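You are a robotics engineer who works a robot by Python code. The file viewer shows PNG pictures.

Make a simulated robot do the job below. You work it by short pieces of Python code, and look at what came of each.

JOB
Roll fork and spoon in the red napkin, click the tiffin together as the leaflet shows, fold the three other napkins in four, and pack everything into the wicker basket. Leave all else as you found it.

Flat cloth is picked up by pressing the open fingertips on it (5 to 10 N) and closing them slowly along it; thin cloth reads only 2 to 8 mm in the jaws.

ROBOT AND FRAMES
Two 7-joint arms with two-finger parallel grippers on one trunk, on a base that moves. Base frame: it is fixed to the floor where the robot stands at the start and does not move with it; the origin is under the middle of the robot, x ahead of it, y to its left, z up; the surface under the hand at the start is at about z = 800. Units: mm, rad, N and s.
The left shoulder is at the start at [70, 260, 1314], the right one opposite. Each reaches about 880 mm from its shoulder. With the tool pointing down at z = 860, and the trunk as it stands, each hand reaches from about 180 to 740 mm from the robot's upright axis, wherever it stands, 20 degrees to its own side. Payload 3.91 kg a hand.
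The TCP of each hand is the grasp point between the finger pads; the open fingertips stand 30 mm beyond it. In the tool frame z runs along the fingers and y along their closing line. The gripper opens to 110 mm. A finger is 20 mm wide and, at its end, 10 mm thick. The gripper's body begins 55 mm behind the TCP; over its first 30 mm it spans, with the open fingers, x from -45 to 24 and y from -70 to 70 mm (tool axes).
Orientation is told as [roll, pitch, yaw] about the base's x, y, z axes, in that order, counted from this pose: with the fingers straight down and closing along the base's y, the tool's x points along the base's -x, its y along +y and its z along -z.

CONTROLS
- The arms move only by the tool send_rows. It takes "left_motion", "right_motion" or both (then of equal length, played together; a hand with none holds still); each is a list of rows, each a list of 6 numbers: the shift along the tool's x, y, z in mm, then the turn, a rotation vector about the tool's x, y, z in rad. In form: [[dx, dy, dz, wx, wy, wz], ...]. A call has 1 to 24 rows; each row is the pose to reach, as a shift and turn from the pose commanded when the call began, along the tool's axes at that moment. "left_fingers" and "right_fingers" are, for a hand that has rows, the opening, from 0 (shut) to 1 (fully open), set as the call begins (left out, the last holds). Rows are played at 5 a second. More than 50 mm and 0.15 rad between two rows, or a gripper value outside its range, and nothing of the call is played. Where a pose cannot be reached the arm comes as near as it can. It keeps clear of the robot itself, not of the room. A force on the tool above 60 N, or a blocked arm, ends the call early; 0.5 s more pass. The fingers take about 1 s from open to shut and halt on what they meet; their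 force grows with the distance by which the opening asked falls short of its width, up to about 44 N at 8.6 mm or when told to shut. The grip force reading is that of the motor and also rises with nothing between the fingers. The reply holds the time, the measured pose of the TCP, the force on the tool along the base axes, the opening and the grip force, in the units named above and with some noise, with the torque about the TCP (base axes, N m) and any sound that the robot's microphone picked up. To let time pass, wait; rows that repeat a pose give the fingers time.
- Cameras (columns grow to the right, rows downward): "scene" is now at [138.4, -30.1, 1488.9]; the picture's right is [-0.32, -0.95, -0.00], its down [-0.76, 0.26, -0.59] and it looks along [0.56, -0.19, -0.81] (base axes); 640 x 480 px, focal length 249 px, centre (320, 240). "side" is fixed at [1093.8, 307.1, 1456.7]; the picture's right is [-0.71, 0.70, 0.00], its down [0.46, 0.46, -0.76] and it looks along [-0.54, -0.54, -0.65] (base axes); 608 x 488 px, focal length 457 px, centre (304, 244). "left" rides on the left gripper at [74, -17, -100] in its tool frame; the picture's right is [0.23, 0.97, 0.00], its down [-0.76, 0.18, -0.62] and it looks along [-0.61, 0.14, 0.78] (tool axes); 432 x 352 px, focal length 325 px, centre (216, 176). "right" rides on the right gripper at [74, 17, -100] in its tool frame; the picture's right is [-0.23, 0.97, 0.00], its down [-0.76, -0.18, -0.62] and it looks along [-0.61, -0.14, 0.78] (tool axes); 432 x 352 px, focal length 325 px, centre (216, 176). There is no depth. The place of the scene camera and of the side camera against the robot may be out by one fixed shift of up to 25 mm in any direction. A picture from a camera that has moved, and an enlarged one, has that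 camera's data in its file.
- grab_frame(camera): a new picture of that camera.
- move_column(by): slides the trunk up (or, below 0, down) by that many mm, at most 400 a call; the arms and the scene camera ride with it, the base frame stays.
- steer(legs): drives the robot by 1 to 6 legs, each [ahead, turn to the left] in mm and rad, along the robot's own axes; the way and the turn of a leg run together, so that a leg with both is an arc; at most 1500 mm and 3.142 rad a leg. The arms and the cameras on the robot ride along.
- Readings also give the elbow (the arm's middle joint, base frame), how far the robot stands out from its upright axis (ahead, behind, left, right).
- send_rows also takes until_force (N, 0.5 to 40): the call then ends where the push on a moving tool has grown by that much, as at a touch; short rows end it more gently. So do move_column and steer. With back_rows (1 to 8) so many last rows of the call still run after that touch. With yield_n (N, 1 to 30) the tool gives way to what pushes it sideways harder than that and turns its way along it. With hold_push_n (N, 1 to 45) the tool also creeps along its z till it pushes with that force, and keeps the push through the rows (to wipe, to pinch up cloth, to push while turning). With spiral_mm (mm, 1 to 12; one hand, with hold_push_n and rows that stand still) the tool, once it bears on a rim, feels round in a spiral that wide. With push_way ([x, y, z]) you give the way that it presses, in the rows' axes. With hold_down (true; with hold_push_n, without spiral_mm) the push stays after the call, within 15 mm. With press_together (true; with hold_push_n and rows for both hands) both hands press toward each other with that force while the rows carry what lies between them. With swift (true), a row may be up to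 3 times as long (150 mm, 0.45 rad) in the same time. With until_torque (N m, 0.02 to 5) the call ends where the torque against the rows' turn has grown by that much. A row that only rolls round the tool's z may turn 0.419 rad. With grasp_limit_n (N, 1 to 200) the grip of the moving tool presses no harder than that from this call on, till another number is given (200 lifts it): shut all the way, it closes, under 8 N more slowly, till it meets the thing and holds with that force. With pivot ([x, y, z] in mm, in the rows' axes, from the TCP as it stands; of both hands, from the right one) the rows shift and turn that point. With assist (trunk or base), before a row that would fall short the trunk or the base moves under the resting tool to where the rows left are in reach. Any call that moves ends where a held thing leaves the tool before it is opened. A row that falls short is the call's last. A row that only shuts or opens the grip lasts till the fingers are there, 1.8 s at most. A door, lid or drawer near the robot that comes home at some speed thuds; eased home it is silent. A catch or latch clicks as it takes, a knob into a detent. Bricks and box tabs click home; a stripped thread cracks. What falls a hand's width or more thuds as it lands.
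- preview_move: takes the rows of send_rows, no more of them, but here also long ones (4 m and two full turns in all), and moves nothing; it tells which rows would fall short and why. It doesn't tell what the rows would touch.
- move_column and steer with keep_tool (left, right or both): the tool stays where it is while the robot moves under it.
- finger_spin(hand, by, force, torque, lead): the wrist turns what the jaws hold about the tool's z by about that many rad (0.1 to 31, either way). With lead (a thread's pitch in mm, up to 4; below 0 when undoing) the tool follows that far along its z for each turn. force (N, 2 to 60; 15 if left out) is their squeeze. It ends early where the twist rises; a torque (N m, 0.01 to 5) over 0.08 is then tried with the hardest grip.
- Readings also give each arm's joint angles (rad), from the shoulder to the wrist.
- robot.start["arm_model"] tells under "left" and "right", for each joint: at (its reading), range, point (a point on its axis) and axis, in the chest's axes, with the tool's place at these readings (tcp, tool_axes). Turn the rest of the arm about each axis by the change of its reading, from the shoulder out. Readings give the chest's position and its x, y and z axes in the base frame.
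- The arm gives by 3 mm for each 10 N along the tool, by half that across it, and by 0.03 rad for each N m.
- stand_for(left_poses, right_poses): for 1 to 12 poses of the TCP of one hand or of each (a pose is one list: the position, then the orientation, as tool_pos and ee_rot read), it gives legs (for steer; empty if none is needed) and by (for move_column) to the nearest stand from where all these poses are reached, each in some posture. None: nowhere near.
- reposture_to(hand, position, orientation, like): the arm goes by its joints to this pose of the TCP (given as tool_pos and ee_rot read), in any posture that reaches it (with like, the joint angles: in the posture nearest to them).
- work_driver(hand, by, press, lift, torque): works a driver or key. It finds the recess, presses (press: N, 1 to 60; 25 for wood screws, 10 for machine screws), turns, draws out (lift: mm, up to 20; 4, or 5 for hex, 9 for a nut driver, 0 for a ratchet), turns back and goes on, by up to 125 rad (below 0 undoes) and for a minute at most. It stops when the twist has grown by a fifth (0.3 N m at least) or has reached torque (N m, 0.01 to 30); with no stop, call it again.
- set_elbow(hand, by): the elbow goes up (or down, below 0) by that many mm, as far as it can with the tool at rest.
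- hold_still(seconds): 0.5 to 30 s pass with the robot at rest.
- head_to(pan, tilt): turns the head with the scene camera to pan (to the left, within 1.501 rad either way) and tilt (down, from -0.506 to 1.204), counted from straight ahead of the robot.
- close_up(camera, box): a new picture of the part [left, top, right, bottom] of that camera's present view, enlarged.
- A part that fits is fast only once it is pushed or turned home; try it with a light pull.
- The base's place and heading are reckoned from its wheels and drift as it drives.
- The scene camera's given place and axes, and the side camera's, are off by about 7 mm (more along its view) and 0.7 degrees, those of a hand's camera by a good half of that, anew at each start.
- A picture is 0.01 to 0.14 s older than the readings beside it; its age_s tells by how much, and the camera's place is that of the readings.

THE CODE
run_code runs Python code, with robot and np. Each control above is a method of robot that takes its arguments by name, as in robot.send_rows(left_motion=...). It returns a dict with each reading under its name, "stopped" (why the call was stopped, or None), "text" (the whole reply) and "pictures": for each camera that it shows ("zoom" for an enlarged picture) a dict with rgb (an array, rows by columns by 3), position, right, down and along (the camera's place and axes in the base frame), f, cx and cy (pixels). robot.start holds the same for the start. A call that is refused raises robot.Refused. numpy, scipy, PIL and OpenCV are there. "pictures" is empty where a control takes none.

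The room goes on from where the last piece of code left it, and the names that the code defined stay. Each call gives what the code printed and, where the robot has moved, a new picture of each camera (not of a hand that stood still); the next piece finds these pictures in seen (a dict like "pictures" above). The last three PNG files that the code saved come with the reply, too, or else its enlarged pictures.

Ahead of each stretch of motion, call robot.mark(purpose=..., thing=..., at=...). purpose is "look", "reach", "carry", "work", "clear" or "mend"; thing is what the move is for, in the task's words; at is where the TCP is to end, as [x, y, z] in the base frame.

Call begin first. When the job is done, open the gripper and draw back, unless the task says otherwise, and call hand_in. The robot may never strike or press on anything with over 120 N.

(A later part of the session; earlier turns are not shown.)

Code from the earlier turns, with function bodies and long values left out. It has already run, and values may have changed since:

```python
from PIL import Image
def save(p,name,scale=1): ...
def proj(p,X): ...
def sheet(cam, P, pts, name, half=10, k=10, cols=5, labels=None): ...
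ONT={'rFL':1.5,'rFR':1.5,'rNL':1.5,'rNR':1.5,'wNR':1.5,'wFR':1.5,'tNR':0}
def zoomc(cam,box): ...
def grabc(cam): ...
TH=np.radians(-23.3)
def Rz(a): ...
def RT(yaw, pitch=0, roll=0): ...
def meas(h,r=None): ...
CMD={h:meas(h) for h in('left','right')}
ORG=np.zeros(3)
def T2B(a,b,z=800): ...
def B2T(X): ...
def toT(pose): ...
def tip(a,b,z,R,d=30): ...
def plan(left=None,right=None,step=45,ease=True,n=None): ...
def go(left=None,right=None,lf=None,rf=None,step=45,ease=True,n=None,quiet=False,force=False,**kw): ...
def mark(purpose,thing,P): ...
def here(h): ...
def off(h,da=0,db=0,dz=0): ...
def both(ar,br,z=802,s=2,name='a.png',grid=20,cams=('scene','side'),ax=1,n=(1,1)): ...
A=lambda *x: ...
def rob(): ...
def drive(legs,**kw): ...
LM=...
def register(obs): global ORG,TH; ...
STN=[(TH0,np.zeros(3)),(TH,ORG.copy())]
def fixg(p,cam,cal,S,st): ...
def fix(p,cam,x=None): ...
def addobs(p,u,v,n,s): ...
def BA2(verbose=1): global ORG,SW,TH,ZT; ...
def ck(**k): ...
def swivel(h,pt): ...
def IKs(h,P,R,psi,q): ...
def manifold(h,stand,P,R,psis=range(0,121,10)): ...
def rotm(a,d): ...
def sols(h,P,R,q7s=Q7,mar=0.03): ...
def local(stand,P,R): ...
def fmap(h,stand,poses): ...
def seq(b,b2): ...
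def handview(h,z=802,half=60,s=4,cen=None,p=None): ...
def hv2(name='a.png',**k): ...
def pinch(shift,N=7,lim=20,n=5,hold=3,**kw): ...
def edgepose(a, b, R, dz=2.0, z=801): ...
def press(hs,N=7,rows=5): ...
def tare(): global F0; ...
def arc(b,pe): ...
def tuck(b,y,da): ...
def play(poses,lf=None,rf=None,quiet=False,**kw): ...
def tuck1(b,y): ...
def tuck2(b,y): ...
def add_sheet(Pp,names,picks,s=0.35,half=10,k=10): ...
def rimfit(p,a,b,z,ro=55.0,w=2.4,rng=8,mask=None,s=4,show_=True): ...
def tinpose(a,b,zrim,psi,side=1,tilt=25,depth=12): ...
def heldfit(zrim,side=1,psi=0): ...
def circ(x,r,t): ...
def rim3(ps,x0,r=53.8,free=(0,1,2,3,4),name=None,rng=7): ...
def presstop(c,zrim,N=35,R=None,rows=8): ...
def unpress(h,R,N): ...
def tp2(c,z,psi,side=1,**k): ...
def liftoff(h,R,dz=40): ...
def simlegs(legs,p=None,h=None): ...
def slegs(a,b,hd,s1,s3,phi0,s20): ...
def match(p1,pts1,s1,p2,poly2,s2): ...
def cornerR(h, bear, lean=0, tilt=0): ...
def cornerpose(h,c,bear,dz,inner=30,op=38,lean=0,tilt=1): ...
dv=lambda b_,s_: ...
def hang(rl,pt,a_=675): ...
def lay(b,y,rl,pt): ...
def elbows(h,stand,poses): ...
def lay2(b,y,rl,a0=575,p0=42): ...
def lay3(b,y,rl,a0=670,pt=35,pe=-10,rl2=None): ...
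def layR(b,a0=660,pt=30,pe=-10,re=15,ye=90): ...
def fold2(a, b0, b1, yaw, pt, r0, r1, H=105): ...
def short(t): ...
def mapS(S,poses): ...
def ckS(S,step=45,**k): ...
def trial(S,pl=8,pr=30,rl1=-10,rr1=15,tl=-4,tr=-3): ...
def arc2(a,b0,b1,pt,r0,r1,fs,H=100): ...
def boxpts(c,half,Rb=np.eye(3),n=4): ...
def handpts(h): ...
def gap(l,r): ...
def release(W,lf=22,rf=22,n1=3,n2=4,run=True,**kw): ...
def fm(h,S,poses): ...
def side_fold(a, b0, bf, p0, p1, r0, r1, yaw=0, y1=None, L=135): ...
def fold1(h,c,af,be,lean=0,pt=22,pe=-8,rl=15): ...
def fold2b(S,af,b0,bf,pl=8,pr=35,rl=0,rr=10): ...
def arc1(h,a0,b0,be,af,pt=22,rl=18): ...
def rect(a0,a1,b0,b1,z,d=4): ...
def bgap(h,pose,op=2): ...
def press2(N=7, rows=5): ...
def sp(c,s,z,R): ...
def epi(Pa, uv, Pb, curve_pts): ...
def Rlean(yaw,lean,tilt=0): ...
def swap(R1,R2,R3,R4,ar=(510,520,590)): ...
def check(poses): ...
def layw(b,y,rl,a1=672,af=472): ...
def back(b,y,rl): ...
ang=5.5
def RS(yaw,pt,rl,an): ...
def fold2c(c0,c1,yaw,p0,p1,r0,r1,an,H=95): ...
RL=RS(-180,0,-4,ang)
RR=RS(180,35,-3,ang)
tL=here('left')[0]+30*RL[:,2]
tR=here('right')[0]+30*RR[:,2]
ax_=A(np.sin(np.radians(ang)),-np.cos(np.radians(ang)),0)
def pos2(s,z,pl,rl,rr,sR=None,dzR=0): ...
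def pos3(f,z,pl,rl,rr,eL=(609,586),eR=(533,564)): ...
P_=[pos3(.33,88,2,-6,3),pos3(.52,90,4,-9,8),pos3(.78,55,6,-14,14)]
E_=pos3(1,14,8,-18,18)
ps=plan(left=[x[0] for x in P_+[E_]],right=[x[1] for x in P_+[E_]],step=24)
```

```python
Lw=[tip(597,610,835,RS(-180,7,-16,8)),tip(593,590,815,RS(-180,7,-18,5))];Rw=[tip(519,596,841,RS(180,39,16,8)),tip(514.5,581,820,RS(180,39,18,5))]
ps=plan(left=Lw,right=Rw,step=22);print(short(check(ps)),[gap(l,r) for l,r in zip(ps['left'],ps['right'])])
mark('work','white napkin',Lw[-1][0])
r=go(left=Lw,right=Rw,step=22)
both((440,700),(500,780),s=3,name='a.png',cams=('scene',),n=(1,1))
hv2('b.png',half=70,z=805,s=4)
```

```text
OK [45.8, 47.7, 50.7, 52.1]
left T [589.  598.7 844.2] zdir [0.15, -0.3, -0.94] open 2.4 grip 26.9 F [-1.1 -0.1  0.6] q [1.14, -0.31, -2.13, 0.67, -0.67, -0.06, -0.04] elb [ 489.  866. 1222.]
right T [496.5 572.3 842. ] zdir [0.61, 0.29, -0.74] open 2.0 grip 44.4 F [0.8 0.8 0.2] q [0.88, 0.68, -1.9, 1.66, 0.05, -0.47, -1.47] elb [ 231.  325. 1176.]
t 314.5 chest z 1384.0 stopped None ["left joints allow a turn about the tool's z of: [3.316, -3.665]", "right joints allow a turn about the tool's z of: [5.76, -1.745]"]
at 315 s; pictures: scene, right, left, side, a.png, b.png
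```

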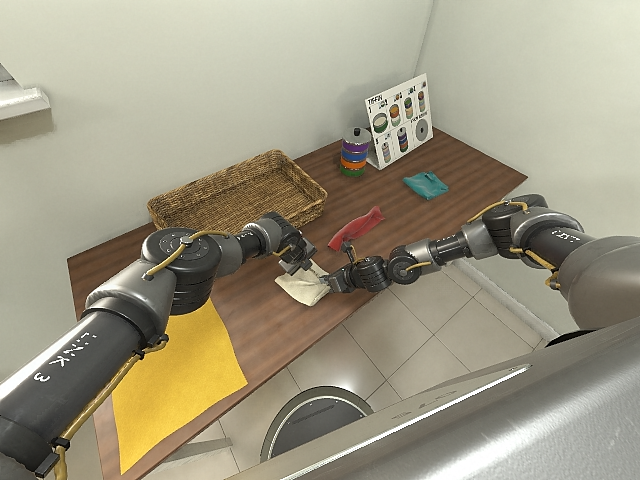

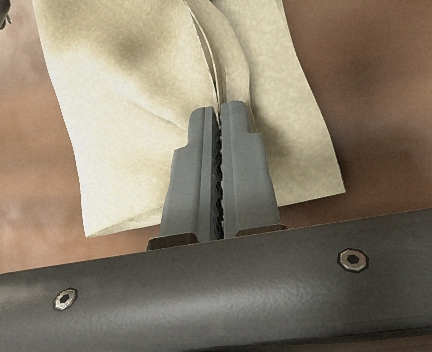

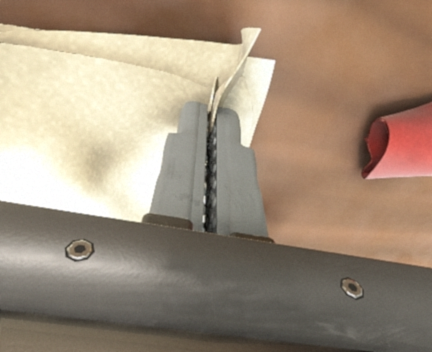

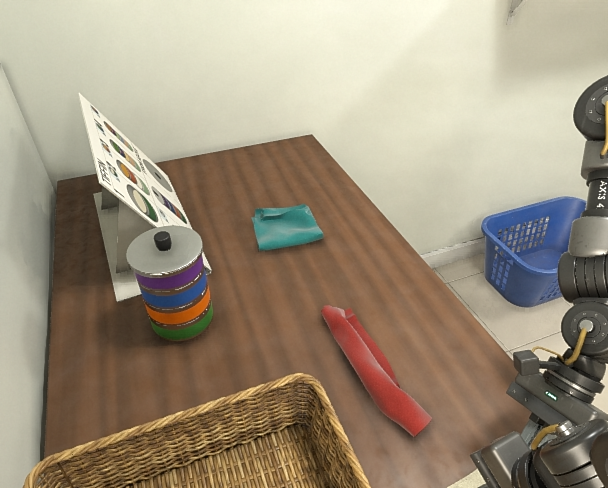

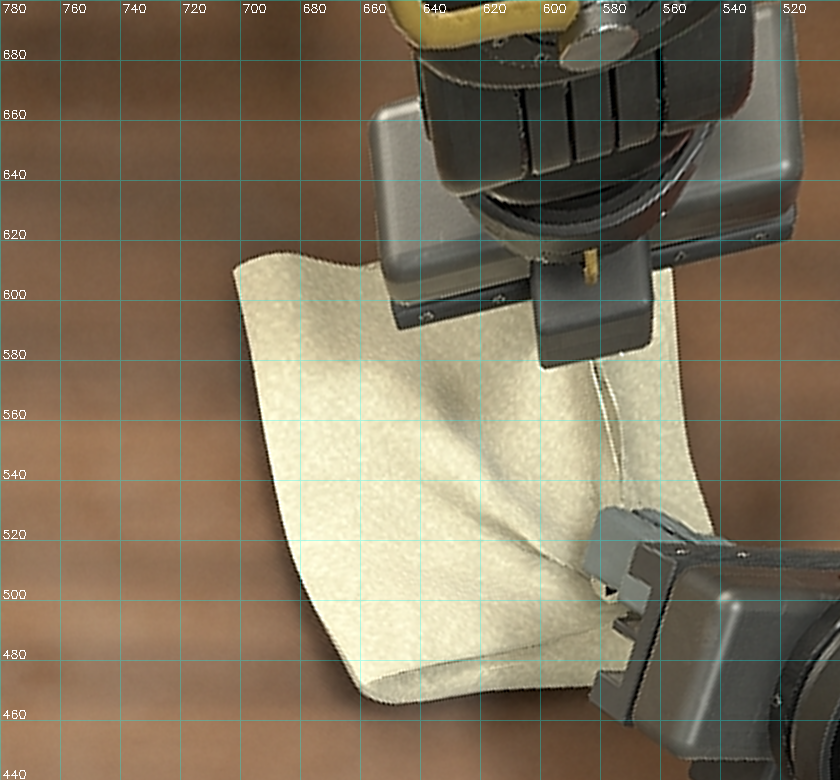

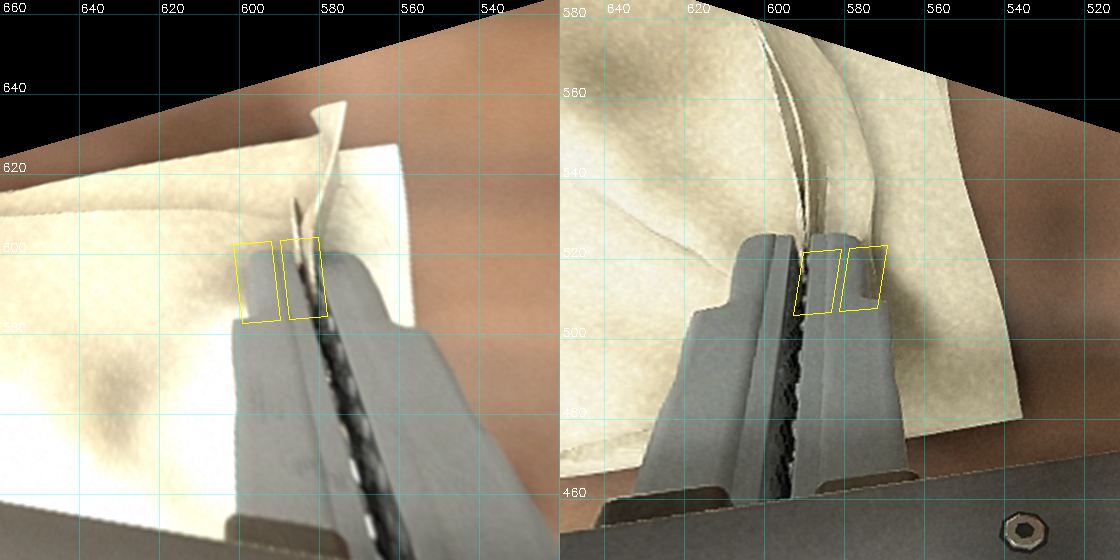

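```python
W=dict(left=[tip(594,581,815,RS(-180,7,-20,5)),tip(595,566,819,RS(-180,8,-25,5)),tip(597,572,862,RS(-180,8,-26,5))],
       right=[tip(515,572,820,RS(180,39,18,5)),tip(517,548,822,RS(180,39,16,5)),tip(505,540,866,RS(180,38,14,5))])
mark('clear','white napkin',W['left'][-1][0])
r=release(W,22,22,n1=3,n2=5)
both((440,700),(500,780),s=3,name='a.png',cams=('scene',),n=(1,1))
Image.fromarray(np.hstack([grabc('left')['rgb'],grabc('right')['rgb']])).resize((1728,704)).save('b.png')
```

```text
OK [53.0, 53.2, 53.2, 51.2, 53.7, 58.4, 62.3, 65.7]
left T [591.4 585.2 888.6] zdir [0.18, -0.42, -0.89] open 22.4 grip 0.0 F [-0.4 -0.3  0.5] q [1.22, -0.19, -2.05, 0.96, -0.59, -0.22, 0.01] elb [ 526.  899. 1245.]
right T [486.8 532.7 888.9] zdir [0.6, 0.24, -0.76] open 22.0 grip 0.0 F [-0.1  0.5 -0.3] q [0.99, 0.8, -1.91, 1.82, -0.05, -0.54, -1.45] elb [ 218.  291. 1219.]
t 316.7 chest z 1384.3 stopped None ["left joints allow a turn about the tool's z of: [3.491, -3.665]", "right joints allow a turn about the tool's z of: [5.585, -1.745]"]
at 317 s; pictures: scene, right, left, side, a.png, b.png
```

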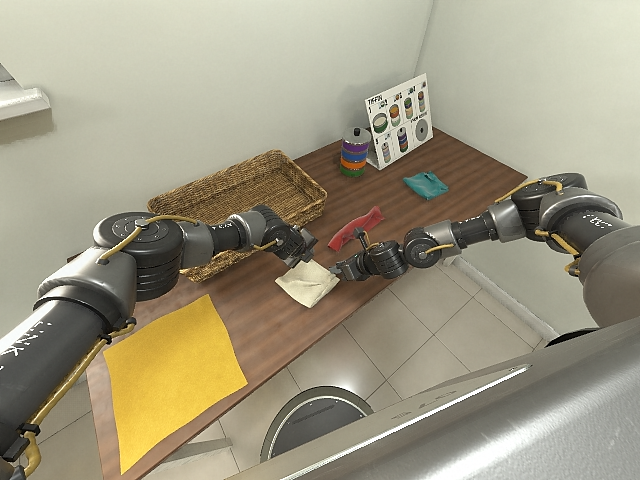

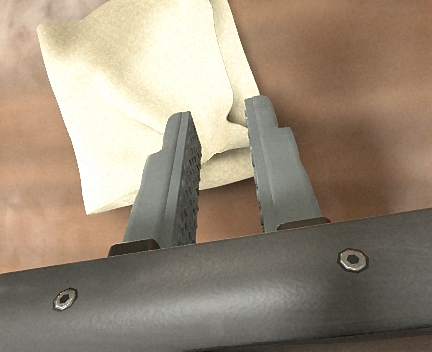

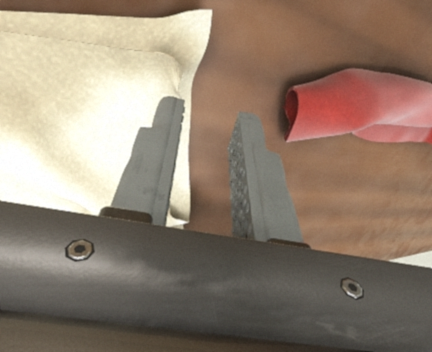

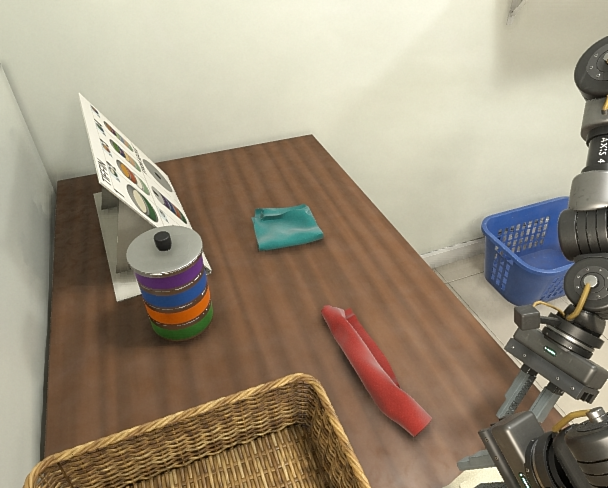

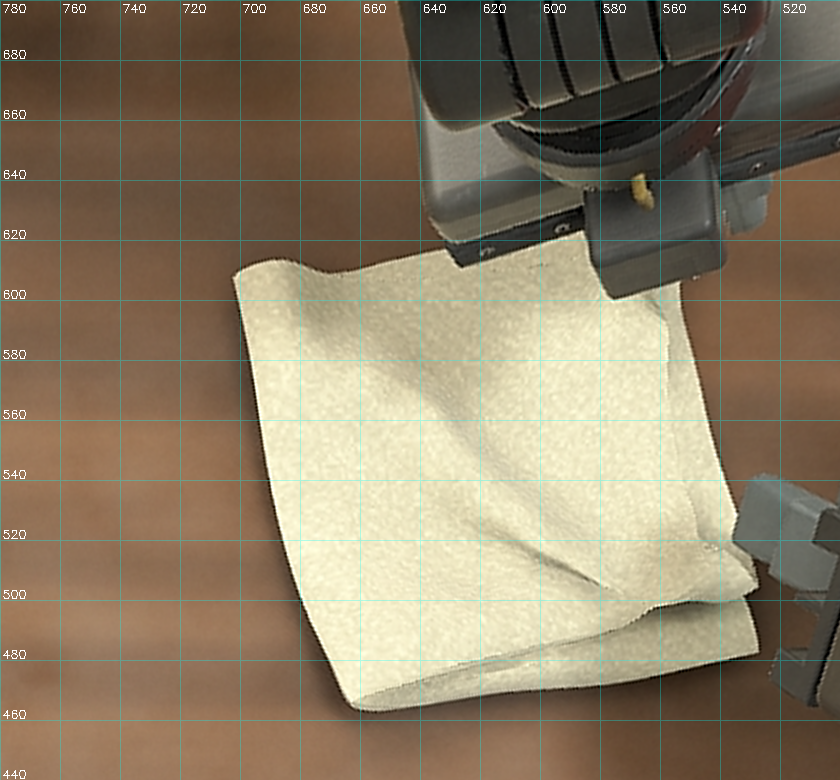

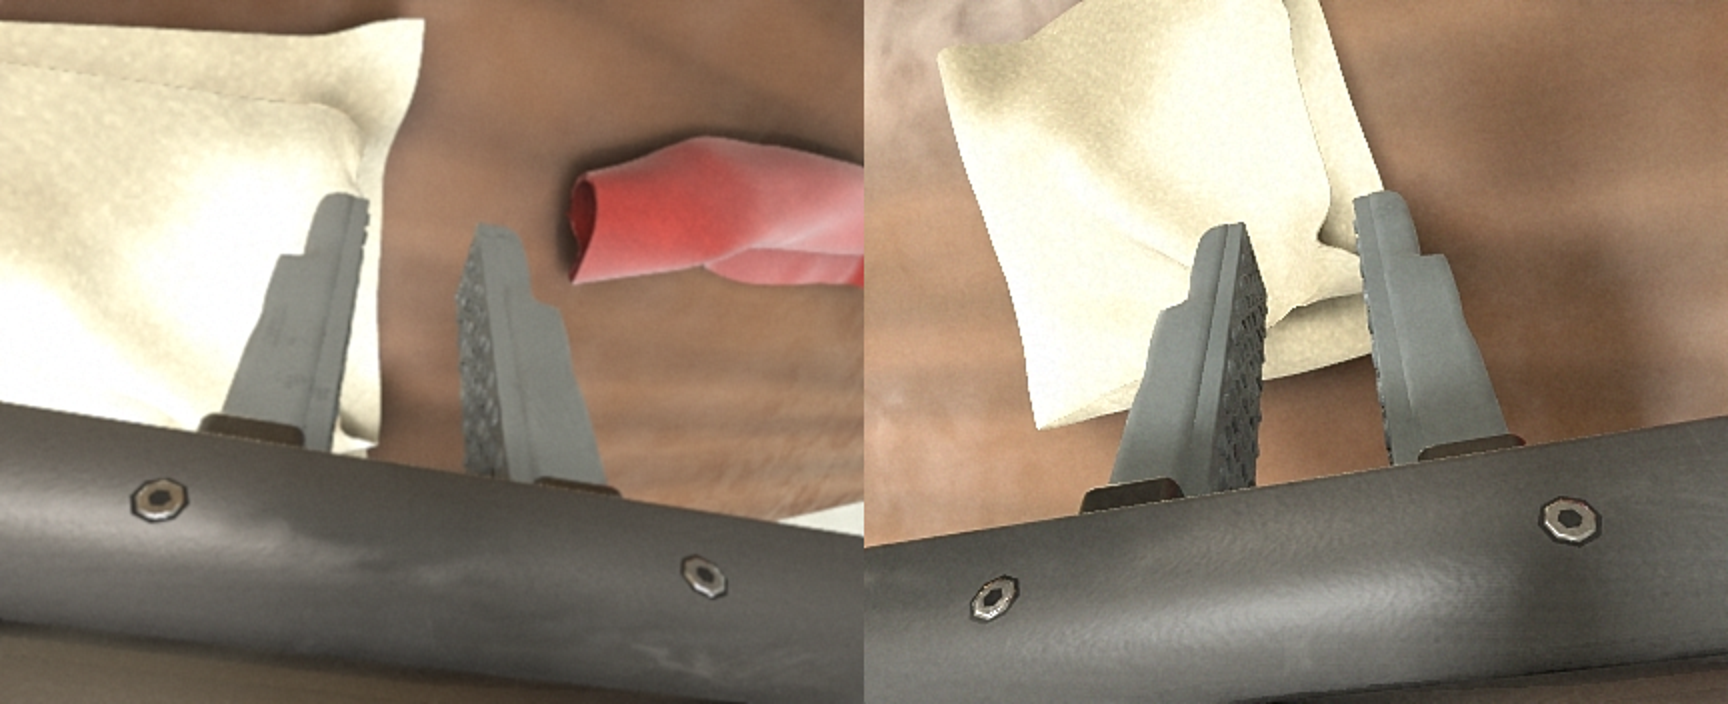

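```python
p,hd=rob();SY=(p[0],p[1],20,p[2])
cL,cR=(408,1211),(399,911)
def f1path(h,a0,b0,be,an=0,da=0):
    s=-1 if h=='left' else 1;y=90*s;rl=18*s
    return [tip(a0,b0,842,Rz(np.radians(36*s+an))@RT(y,6,0)),tip(a0-2,b0,895,Rz(np.radians(16*s+an))@RT(y,17,rl*.3)),tip(426+da,be,930,RS(y,22,rl*.6,an)),tip(453+da,be,920,RS(y,19,rl*.7,an)),tip(506+da,be,886,RS(y,10,rl,an)),tip(556+da,be,856,RS(y,5,rl,an))]
lg=[cornerpose('left',cL,-47,62),cornerpose('left',cL,-47,2)];rg=[cornerpose('right',cR,43,62),cornerpose('right',cR,43,2)]
la=f1path('left',429,1189,1189,-2,5)+[tip(615,1185,811,RS(-90,-3,-20,-2))];ra=f1path('right',421,932,930,-2,-3)+[tip(607,926,811,RS(90,-6,18,-2))]
for hd2 in(16,20,24):
    S2=(p[0],p[1],hd2,p[2])
    print(hd2,'F1',fm('left',S2,lg+la),fm('right',S2,rg+ra),ckS(S2,left=lg+la,right=rg+ra))
    r0=[tip(625,926,858,RT(95,4,12))];l0=[tip(625,1180,858,RT(-82,10,-16))]
    fs=((0,45),(0,3),(.08,32),(.3,86),(.52,90),(.78,55),(1,14))
    R2=[tip(608+2*f,918+250*f,801+z,RT(180,8*f,4+14*f)) for f,z in fs];L2=[tip(518+2*f,920+255*f,807+z,RT(0,35+4*f,3-21*f)) for f,z in fs]
    print('   F2',ckS(S2,left=l0+L2,right=r0+R2),min(gap(l,r) for l,r in zip(L2,R2)))
```

```text
16 F1 354222486 365323689 OK
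   F2 r:23, 24 the arm would meet the robot 4.0 53.5
20 F1 364323592 365322579 OK
   F2 OK 53.5
24 F1 465423590 354212469 l:24 joint 3 at its end (1 is at  16.0
   F2 OK 53.5
at 317 s; pictures: scene, side
```

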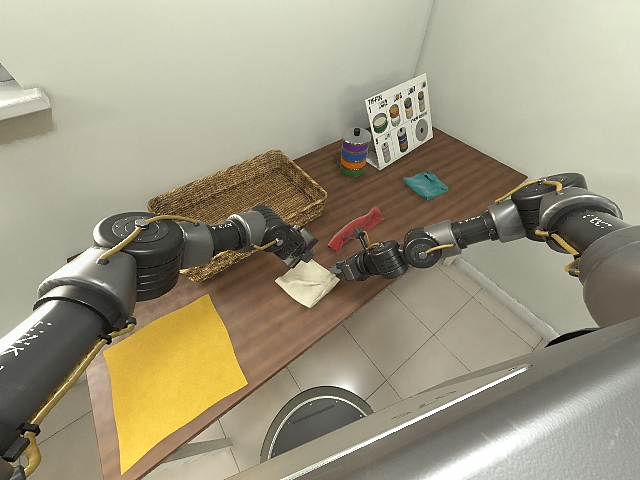

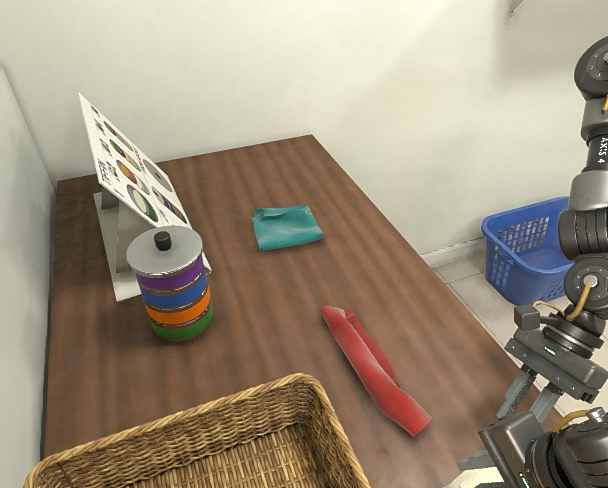

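```python
Psc=grabc('scene')
new={'yNL':(408,1211,801),'yFL':(709,1196,801),'yNR':(398,911,801),'yFR':(699,896,801),'tFL':(1118,1243,800)}
for k,v in new.items(): LM[k]=A(*v)
names=list(new);sheet('scene',Psc,[proj(Psc,T2B(*LM[n])) for n in names],'a.png',labels=names,cols=5)
print(ONT)
```

```text
{'rFL': 1.5, 'rFR': 1.5, 'rNL': 1.5, 'rNR': 1.5, 'wNR': 1.5, 'wFR': 1.5, 'tNR': 0}
at 317 s; pictures: a.png
```

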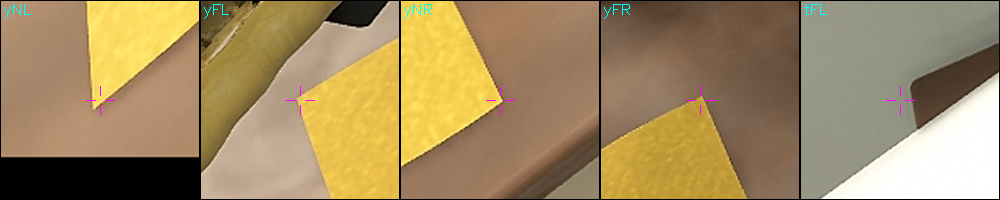

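```python
add_sheet(Psc,names,{'yNL':(94,109),'yFL':(298,99),'yNR':(503,100),'yFR':(703,96),'tFL':(910,83)})
for k in new: ONT[k]=1.5
ONT['tFL']=0;BA2(0);print({k:LM[k].round(1) for k in new})
cL,cR=tuple(LM['yNL'][:2]),tuple(LM['yNR'][:2])
Lp=cornerpose('left',cL,-47,62);Rp=cornerpose('right',cR,43,62)
Lw=[tip(580,700,875,RT(-175,6,-12))]+mapS(SY,[Lp]);Rw=[tip(455,610,872,RT(140,18,6))]+mapS(SY,[Rp])
ps=plan(left=Lw,right=Rw);t=short(check(ps));g_=min(gap(l,r) for l,r in zip(ps['left'],ps['right']));print(t,g_,min(bgap('left',toT(x),38) for x in ps['left']))
mark('reach','yellow napkin',Lp[0])
if t=='OK' and g_>30:
    r=play(ps,lf=38,rf=38,quiet=True)
    r=drive([[0,float(np.radians(20-rob()[1]))]])
    STN.append((TH,ORG.copy()));CUR=len(STN)-1
    Psc=grabc('scene');names=['yNL','yFL','yNR','yFR','tFL','leaf','leafTL','leafTR'];sheet('scene',Psc,[proj(Psc,T2B(*LM[n])) for n in names],'a.png',labels=names,cols=4)
    hv2('b.png',half=60,z=801)
```

```text
{'yNL': array([ 407.2, 1212.2,  801.3]), 'yFL': array([ 709.4, 1196.2,  801.3]), 'yNR': array([397.5, 910.3, 801.3]), 'yFR': array([699.5, 894.7, 801.3]), 'tFL': array([1124.3, 1239.5,  799.8])}
OK 61.2 99
left T [ 412.9 1206.9  890.8] zdir [0.02, -0.02, -1.0] open 38.4 grip 0.2 F [-0.3  0.3  0.1] q [1.34, 0.46, -2.13, 1.8, -0.94, -0.34, 0.12] elb [ 329. 1390. 1289.]
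right T [404.8 919.5 893. ] zdir [0.02, 0.01, -1.0] open 38.0 grip 0.0 F [-0.5 -0.2  0.2] q [1.15, 0.1, -1.97, 1.92, -1.3, -0.56, 1.43] elb [ 567.  761. 1220.]
t 322.1 chest z 1384.6 stopped None []
robot (array([  87.8,  869.5, 1384.6]), np.float64(20.401915746461768))
at 322 s; pictures: scene, right, left, side, a.png, b.png
```

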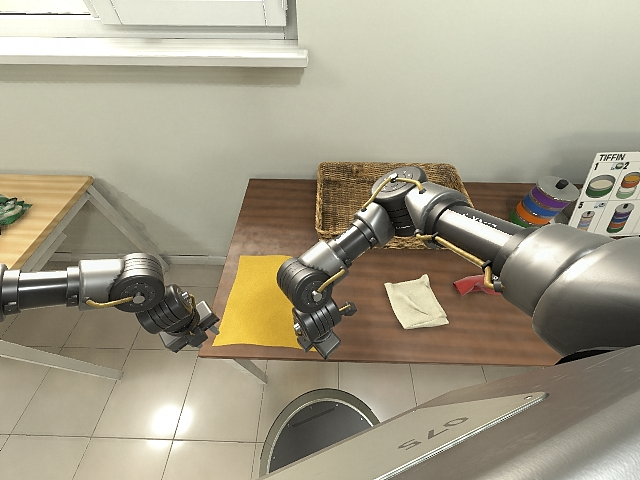

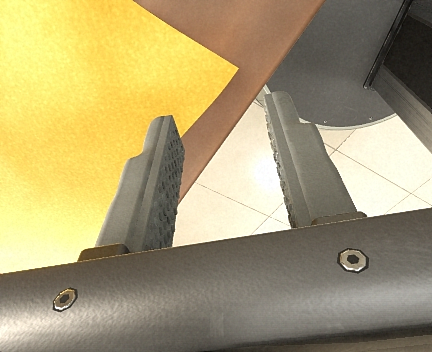

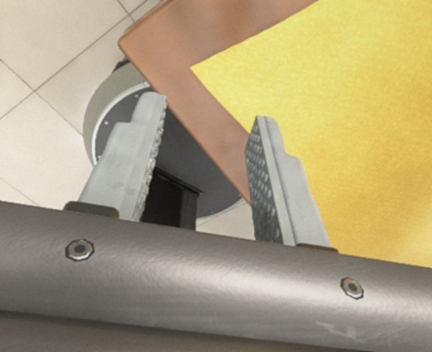

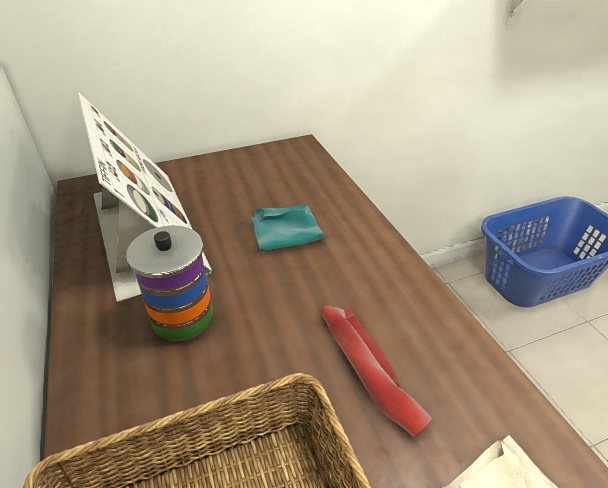

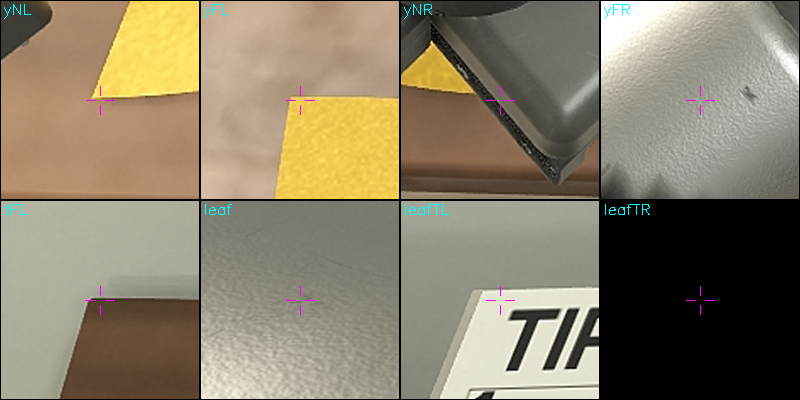

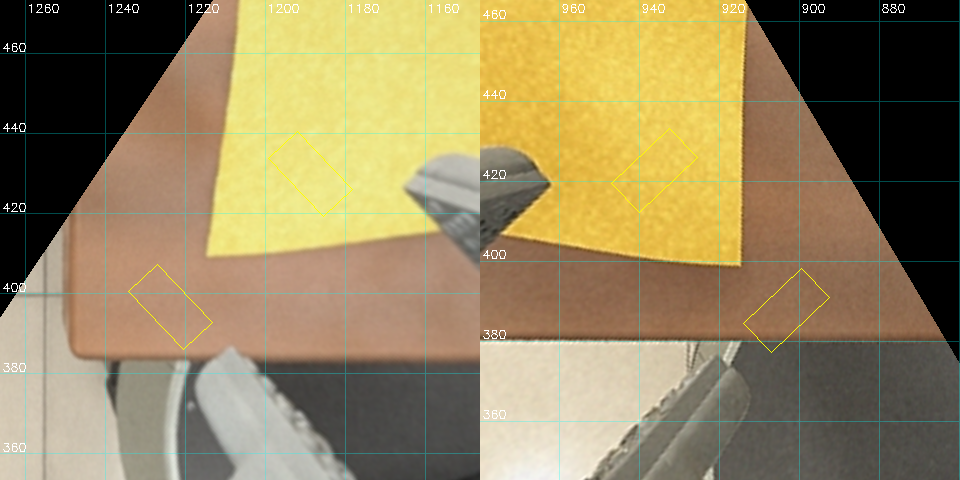

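```python
BL=T2B(409.3,1214.7,801);BR=T2B(398.7,914.5,801)
add_sheet(Psc,names,{'yNL':(91,99),'yFL':(290,97),'tFL':(90,299),'leafTL':(474,290)});BA2(0)
cL,cR=tuple(B2T(BL)[:2]),tuple(B2T(BR)[:2]);print(cL,cR,rob())
tare()
Lw=[cornerpose('left',cL,-47,20,tilt=1.5),cornerpose('left',cL,-47,2,tilt=1.5)];Rw=[cornerpose('right',cR,43,20,tilt=1.5),cornerpose('right',cR,43,2,tilt=1.5)]
Lw=[tip(*(x[0]+30*x[1][:,2])[:2],z,x[1]) for x,z in zip(Lw,(821,803))];Rw=[tip(*(x[0]+30*x[1][:,2])[:2],z,x[1]) for x,z in zip(Rw,(821,803))]
mark('reach','yellow napkin',Lw[-1][0])
r=go(left=Lw,right=Rw,step=25,quiet=True)
r,pw=press(['left','right'],7)
hv2('a.png',half=45,z=801)
```

```text
(np.float64(408.79165064586215), np.float64(1212.1409515838127)) (np.float64(397.0056035080467), np.float64(911.9851768719719)) (array([  85.9,  868.2, 1384.6]), np.float64(20.17553195952952))
left T [ 415.9 1205.7  830.9] zdir [0.02, -0.02, -1.0] open 38.4 grip 0.2 F [-0.9  1.2  6.9] q [1.22, 0.42, -2.15, 1.61, -0.83, -0.34, -0.01] elb [ 326. 1371. 1247.]
right T [404.4 919.6 830.8] zdir [0.02, 0.02, -1.0] open 37.8 grip 0.0 F [ 0.8 -0.5  6.4] q [1.06, 0.1, -2.04, 1.72, -1.11, -0.61, 1.21] elb [ 548.  750. 1186.]
t 325.4 chest z 1385.0 stopped None ["left joints allow a turn about the tool's z of: [3.142, -3.316]", "right joints allow a turn about the tool's z of: [1.92, -4.363]"]
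{'left': [-0.04, -0.07, 0.07], 'right': [-0.01, -0.04, -0.01]}
at 325 s; pictures: scene, right, left, side, a.png
```

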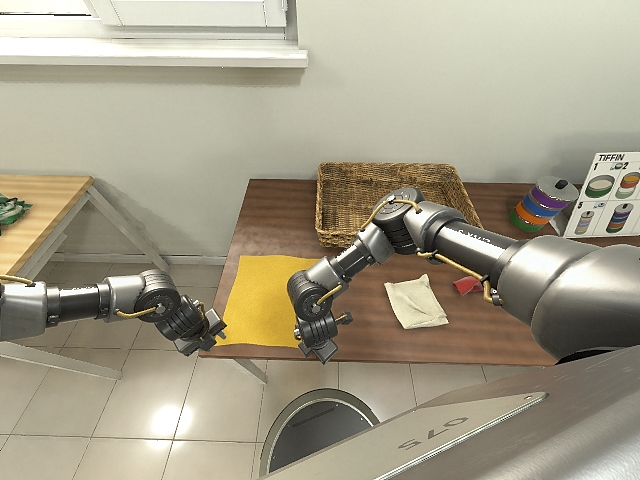

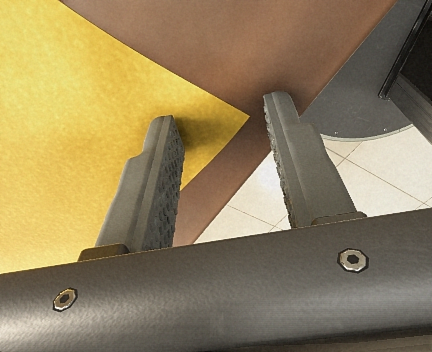

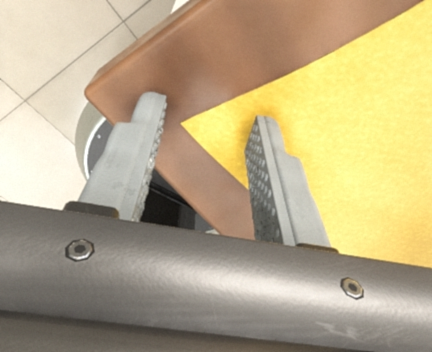

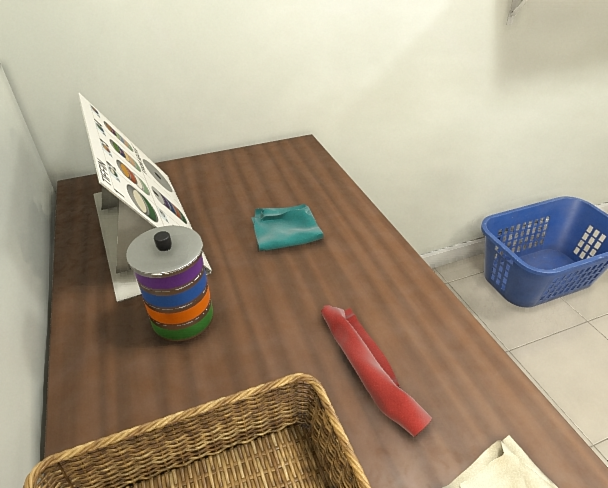

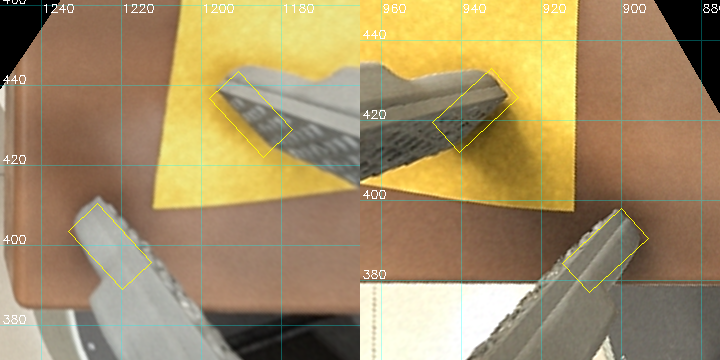

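```python
mark('work','yellow napkin',off('left',12.3,-13.2)[0])
r=pinch({'left':(12.3,-13.2),'right':(13.2,12.3)},7,lim=20,n=6,hold=3,push_way=[0,0,1])
Image.fromarray(np.hstack([zoomc('left',[120,20,320,183])['rgb'],zoomc('right',[120,20,320,183])['rgb']])).resize((1296,528)).save('c.png')
if 1<r['left_opening']<6 and 1<r['right_opening']<6:
    for h,be in(('left',-47),('right',43)): CMD[h]=(meas(h)[0],Rz(TH)@cornerR(h,be,0,1.5))
    tL=here('left')[0];tR=here('right')[0]
    Lw=f1path('left',tL[0],tL[1],1189,-2,5);Rw=f1path('right',tR[0],tR[1],930,-2,-4)
    mark('work','yellow napkin',Lw[-1][0])
    r=go(left=Lw,right=Rw,step=27)
    both((400,740),(840,1260),s=2,name='a.png',cams=('scene',),n=(1,1))
    hv2('b.png',half=90,z=802,s=3)
```

```text
left T [ 427.3 1191.4  831.3] zdir [0.02, -0.02, -1.0] open 1.4 grip 40.7 F [-0.9 -0.7  5.8] q [1.22, 0.38, -2.13, 1.58, -0.85, -0.34, 0.0] elb [ 336. 1359. 1244.]
right T [417.9 931.9 831.2] zdir [0.03, 0.02, -1.0] open 1.6 grip 43.8 F [-0.5 -0.1  6.2] q [1.07, 0.09, -2.03, 1.67, -1.1, -0.58, 1.16] elb [ 549.  755. 1191.]
t 327.5 chest z 1385.0 stopped None ["left joints allow a turn about the tool's z of: [3.142, -3.316]", "right joints allow a turn about the tool's z of: [1.92, -4.363]"]
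left T [ 558.4 1199.2  881.4] zdir [0.08, -0.31, -0.95] open 1.6 grip 22.1 F [-0.3 -0.3  0.1] q [1.25, 0.35, -1.93, 1.17, -0.8, 0.14, 0.48] elb [ 348. 1352. 1259.]
right T [549.1 920.5 881.7] zdir [0.1, 0.3, -0.95] open 1.8 grip 22.5 F [-0.5 -0.1  0.2] q [1.31, 0.37, -2.19, 1.76, -0.58, -0.48, 1.61] elb [ 604.  663. 1275.]
t 331.5 chest z 1384.5 stopped None ["left joints allow a turn about the tool's z of: [3.84, -2.967]", "right joints allow a turn about the tool's z of: [1.571, -4.712]"]
at 332 s; pictures: scene, right, left, side, c.png, a.png, b.png
```

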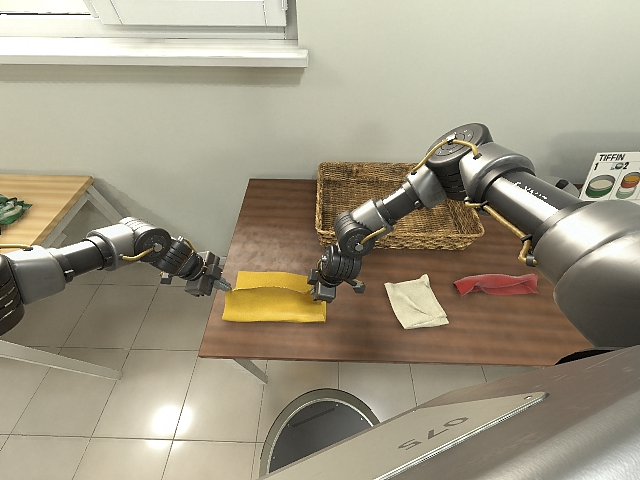

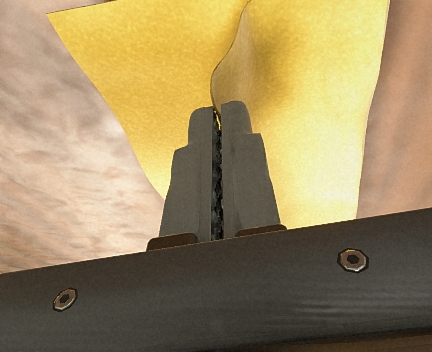

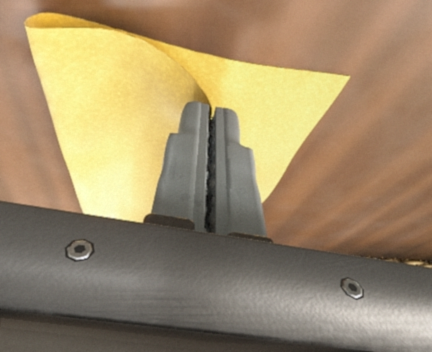

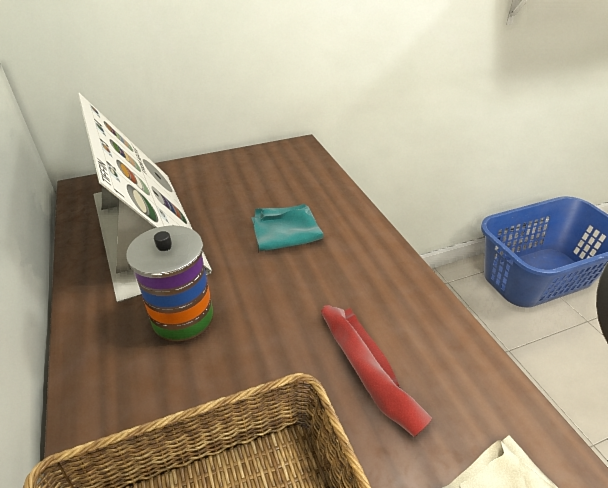

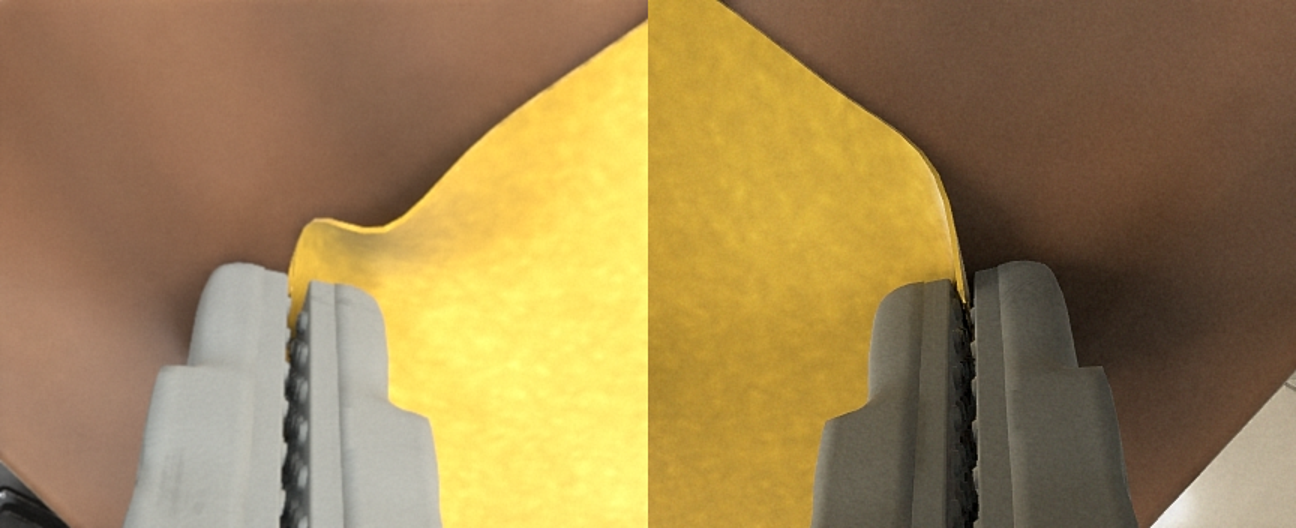

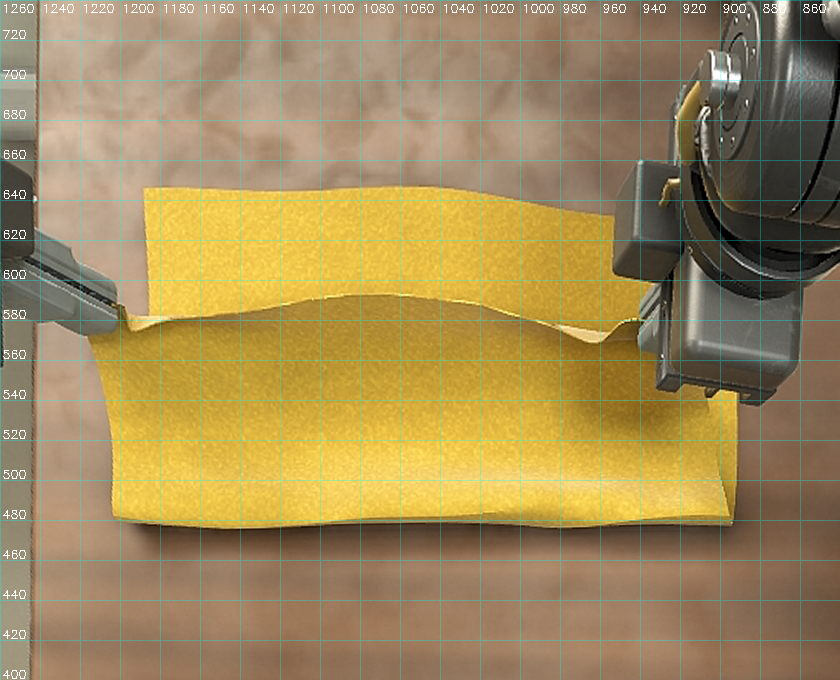

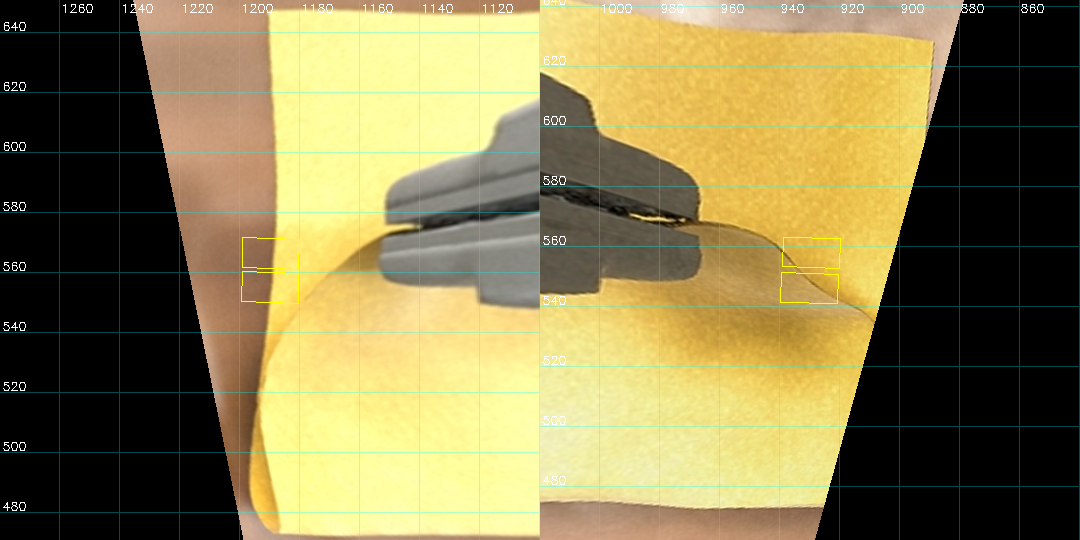

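```python
Lw=[tip(603,1176,836,RS(-90,1,-19,-3)),tip(630,1169,811,RS(-90,-2,-20,-4))];Rw=[tip(589,916,836,RS(90,0,18,-3)),tip(613,908,811,RS(90,-5,18,-4))]
print([bgap('right',x) for x in Rw])
mark('work','yellow napkin',Lw[-1][0])
r=go(left=Lw,right=Rw,step=22)
both((400,740),(840,1260),s=2,name='a.png',cams=('scene',),n=(1,1))
hv2('b.png',half=60,z=803,s=4)
```

```text
[72, 37]
Traceback (most recent call last):
  File "code190", line 4, in <module>
    r=go(left=Lw,right=Rw,step=22)
  File "code14", line 64, in go
    if 'short' in t and not force: raise RuntimeError(t)
                                   ^^^^^^^^^^^^^^^^^^^^^
RuntimeError: left hand would fall short: row 5 (row 5: joint 3 at its end (1 is at the shoulder); short by 12.0 mm and 0.017 rad; the last pose is in reach with the trunk moved by -150.0 mm; with assist the robot looks for a place from which the rows are in reach)
at 332 s; pictures: scene, side
```

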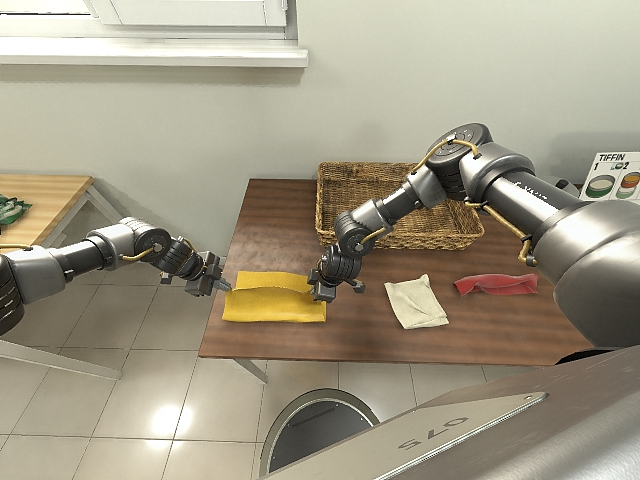

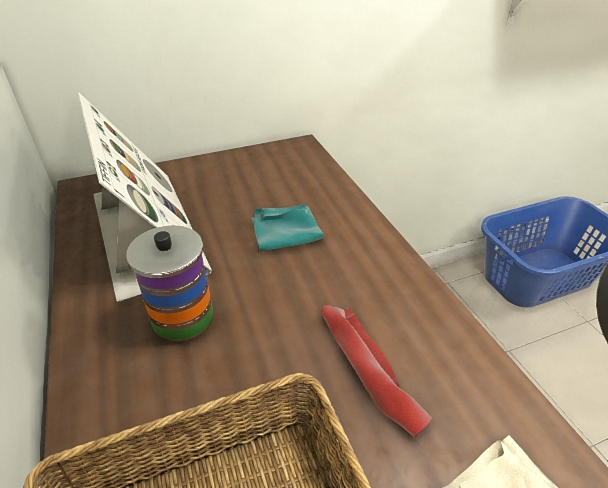

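```python
Lw=[tip(603,1176,836,RS(-90,5,-19,-3)),tip(630,1169,811,RS(-90,5,-20,-4))]
r=go(left=Lw,right=Rw,step=22)
both((400,740),(840,1260),s=2,name='a.png',cams=('scene',),n=(1,1))
hv2('b.png',half=60,z=803,s=4)
```

```text
left T [ 628.5 1179.6  839.3] zdir [0.06, -0.34, -0.94] open 1.6 grip 22.1 F [-0.7 -0.4  0. ] q [1.13, -0.08, -2.24, 0.31, -0.69, 0.7, 0.39] elb [ 391. 1202. 1207.]
right T [614.3 898.8 840.6] zdir [-0.06, 0.31, -0.95] open 1.8 grip 22.5 F [-0.   0.1  0.3] q [1.23, 0.41, -2.12, 1.39, -0.55, -0.05, 1.37] elb [ 596.  644. 1251.]
t 333.6 chest z 1384.1 stopped None ["left joints allow a turn about the tool's z of: [3.84, -2.618]", "right joints allow a turn about the tool's z of: [3.316, -4.538]"]
at 334 s; pictures: scene, right, left, side, a.png, b.png
```

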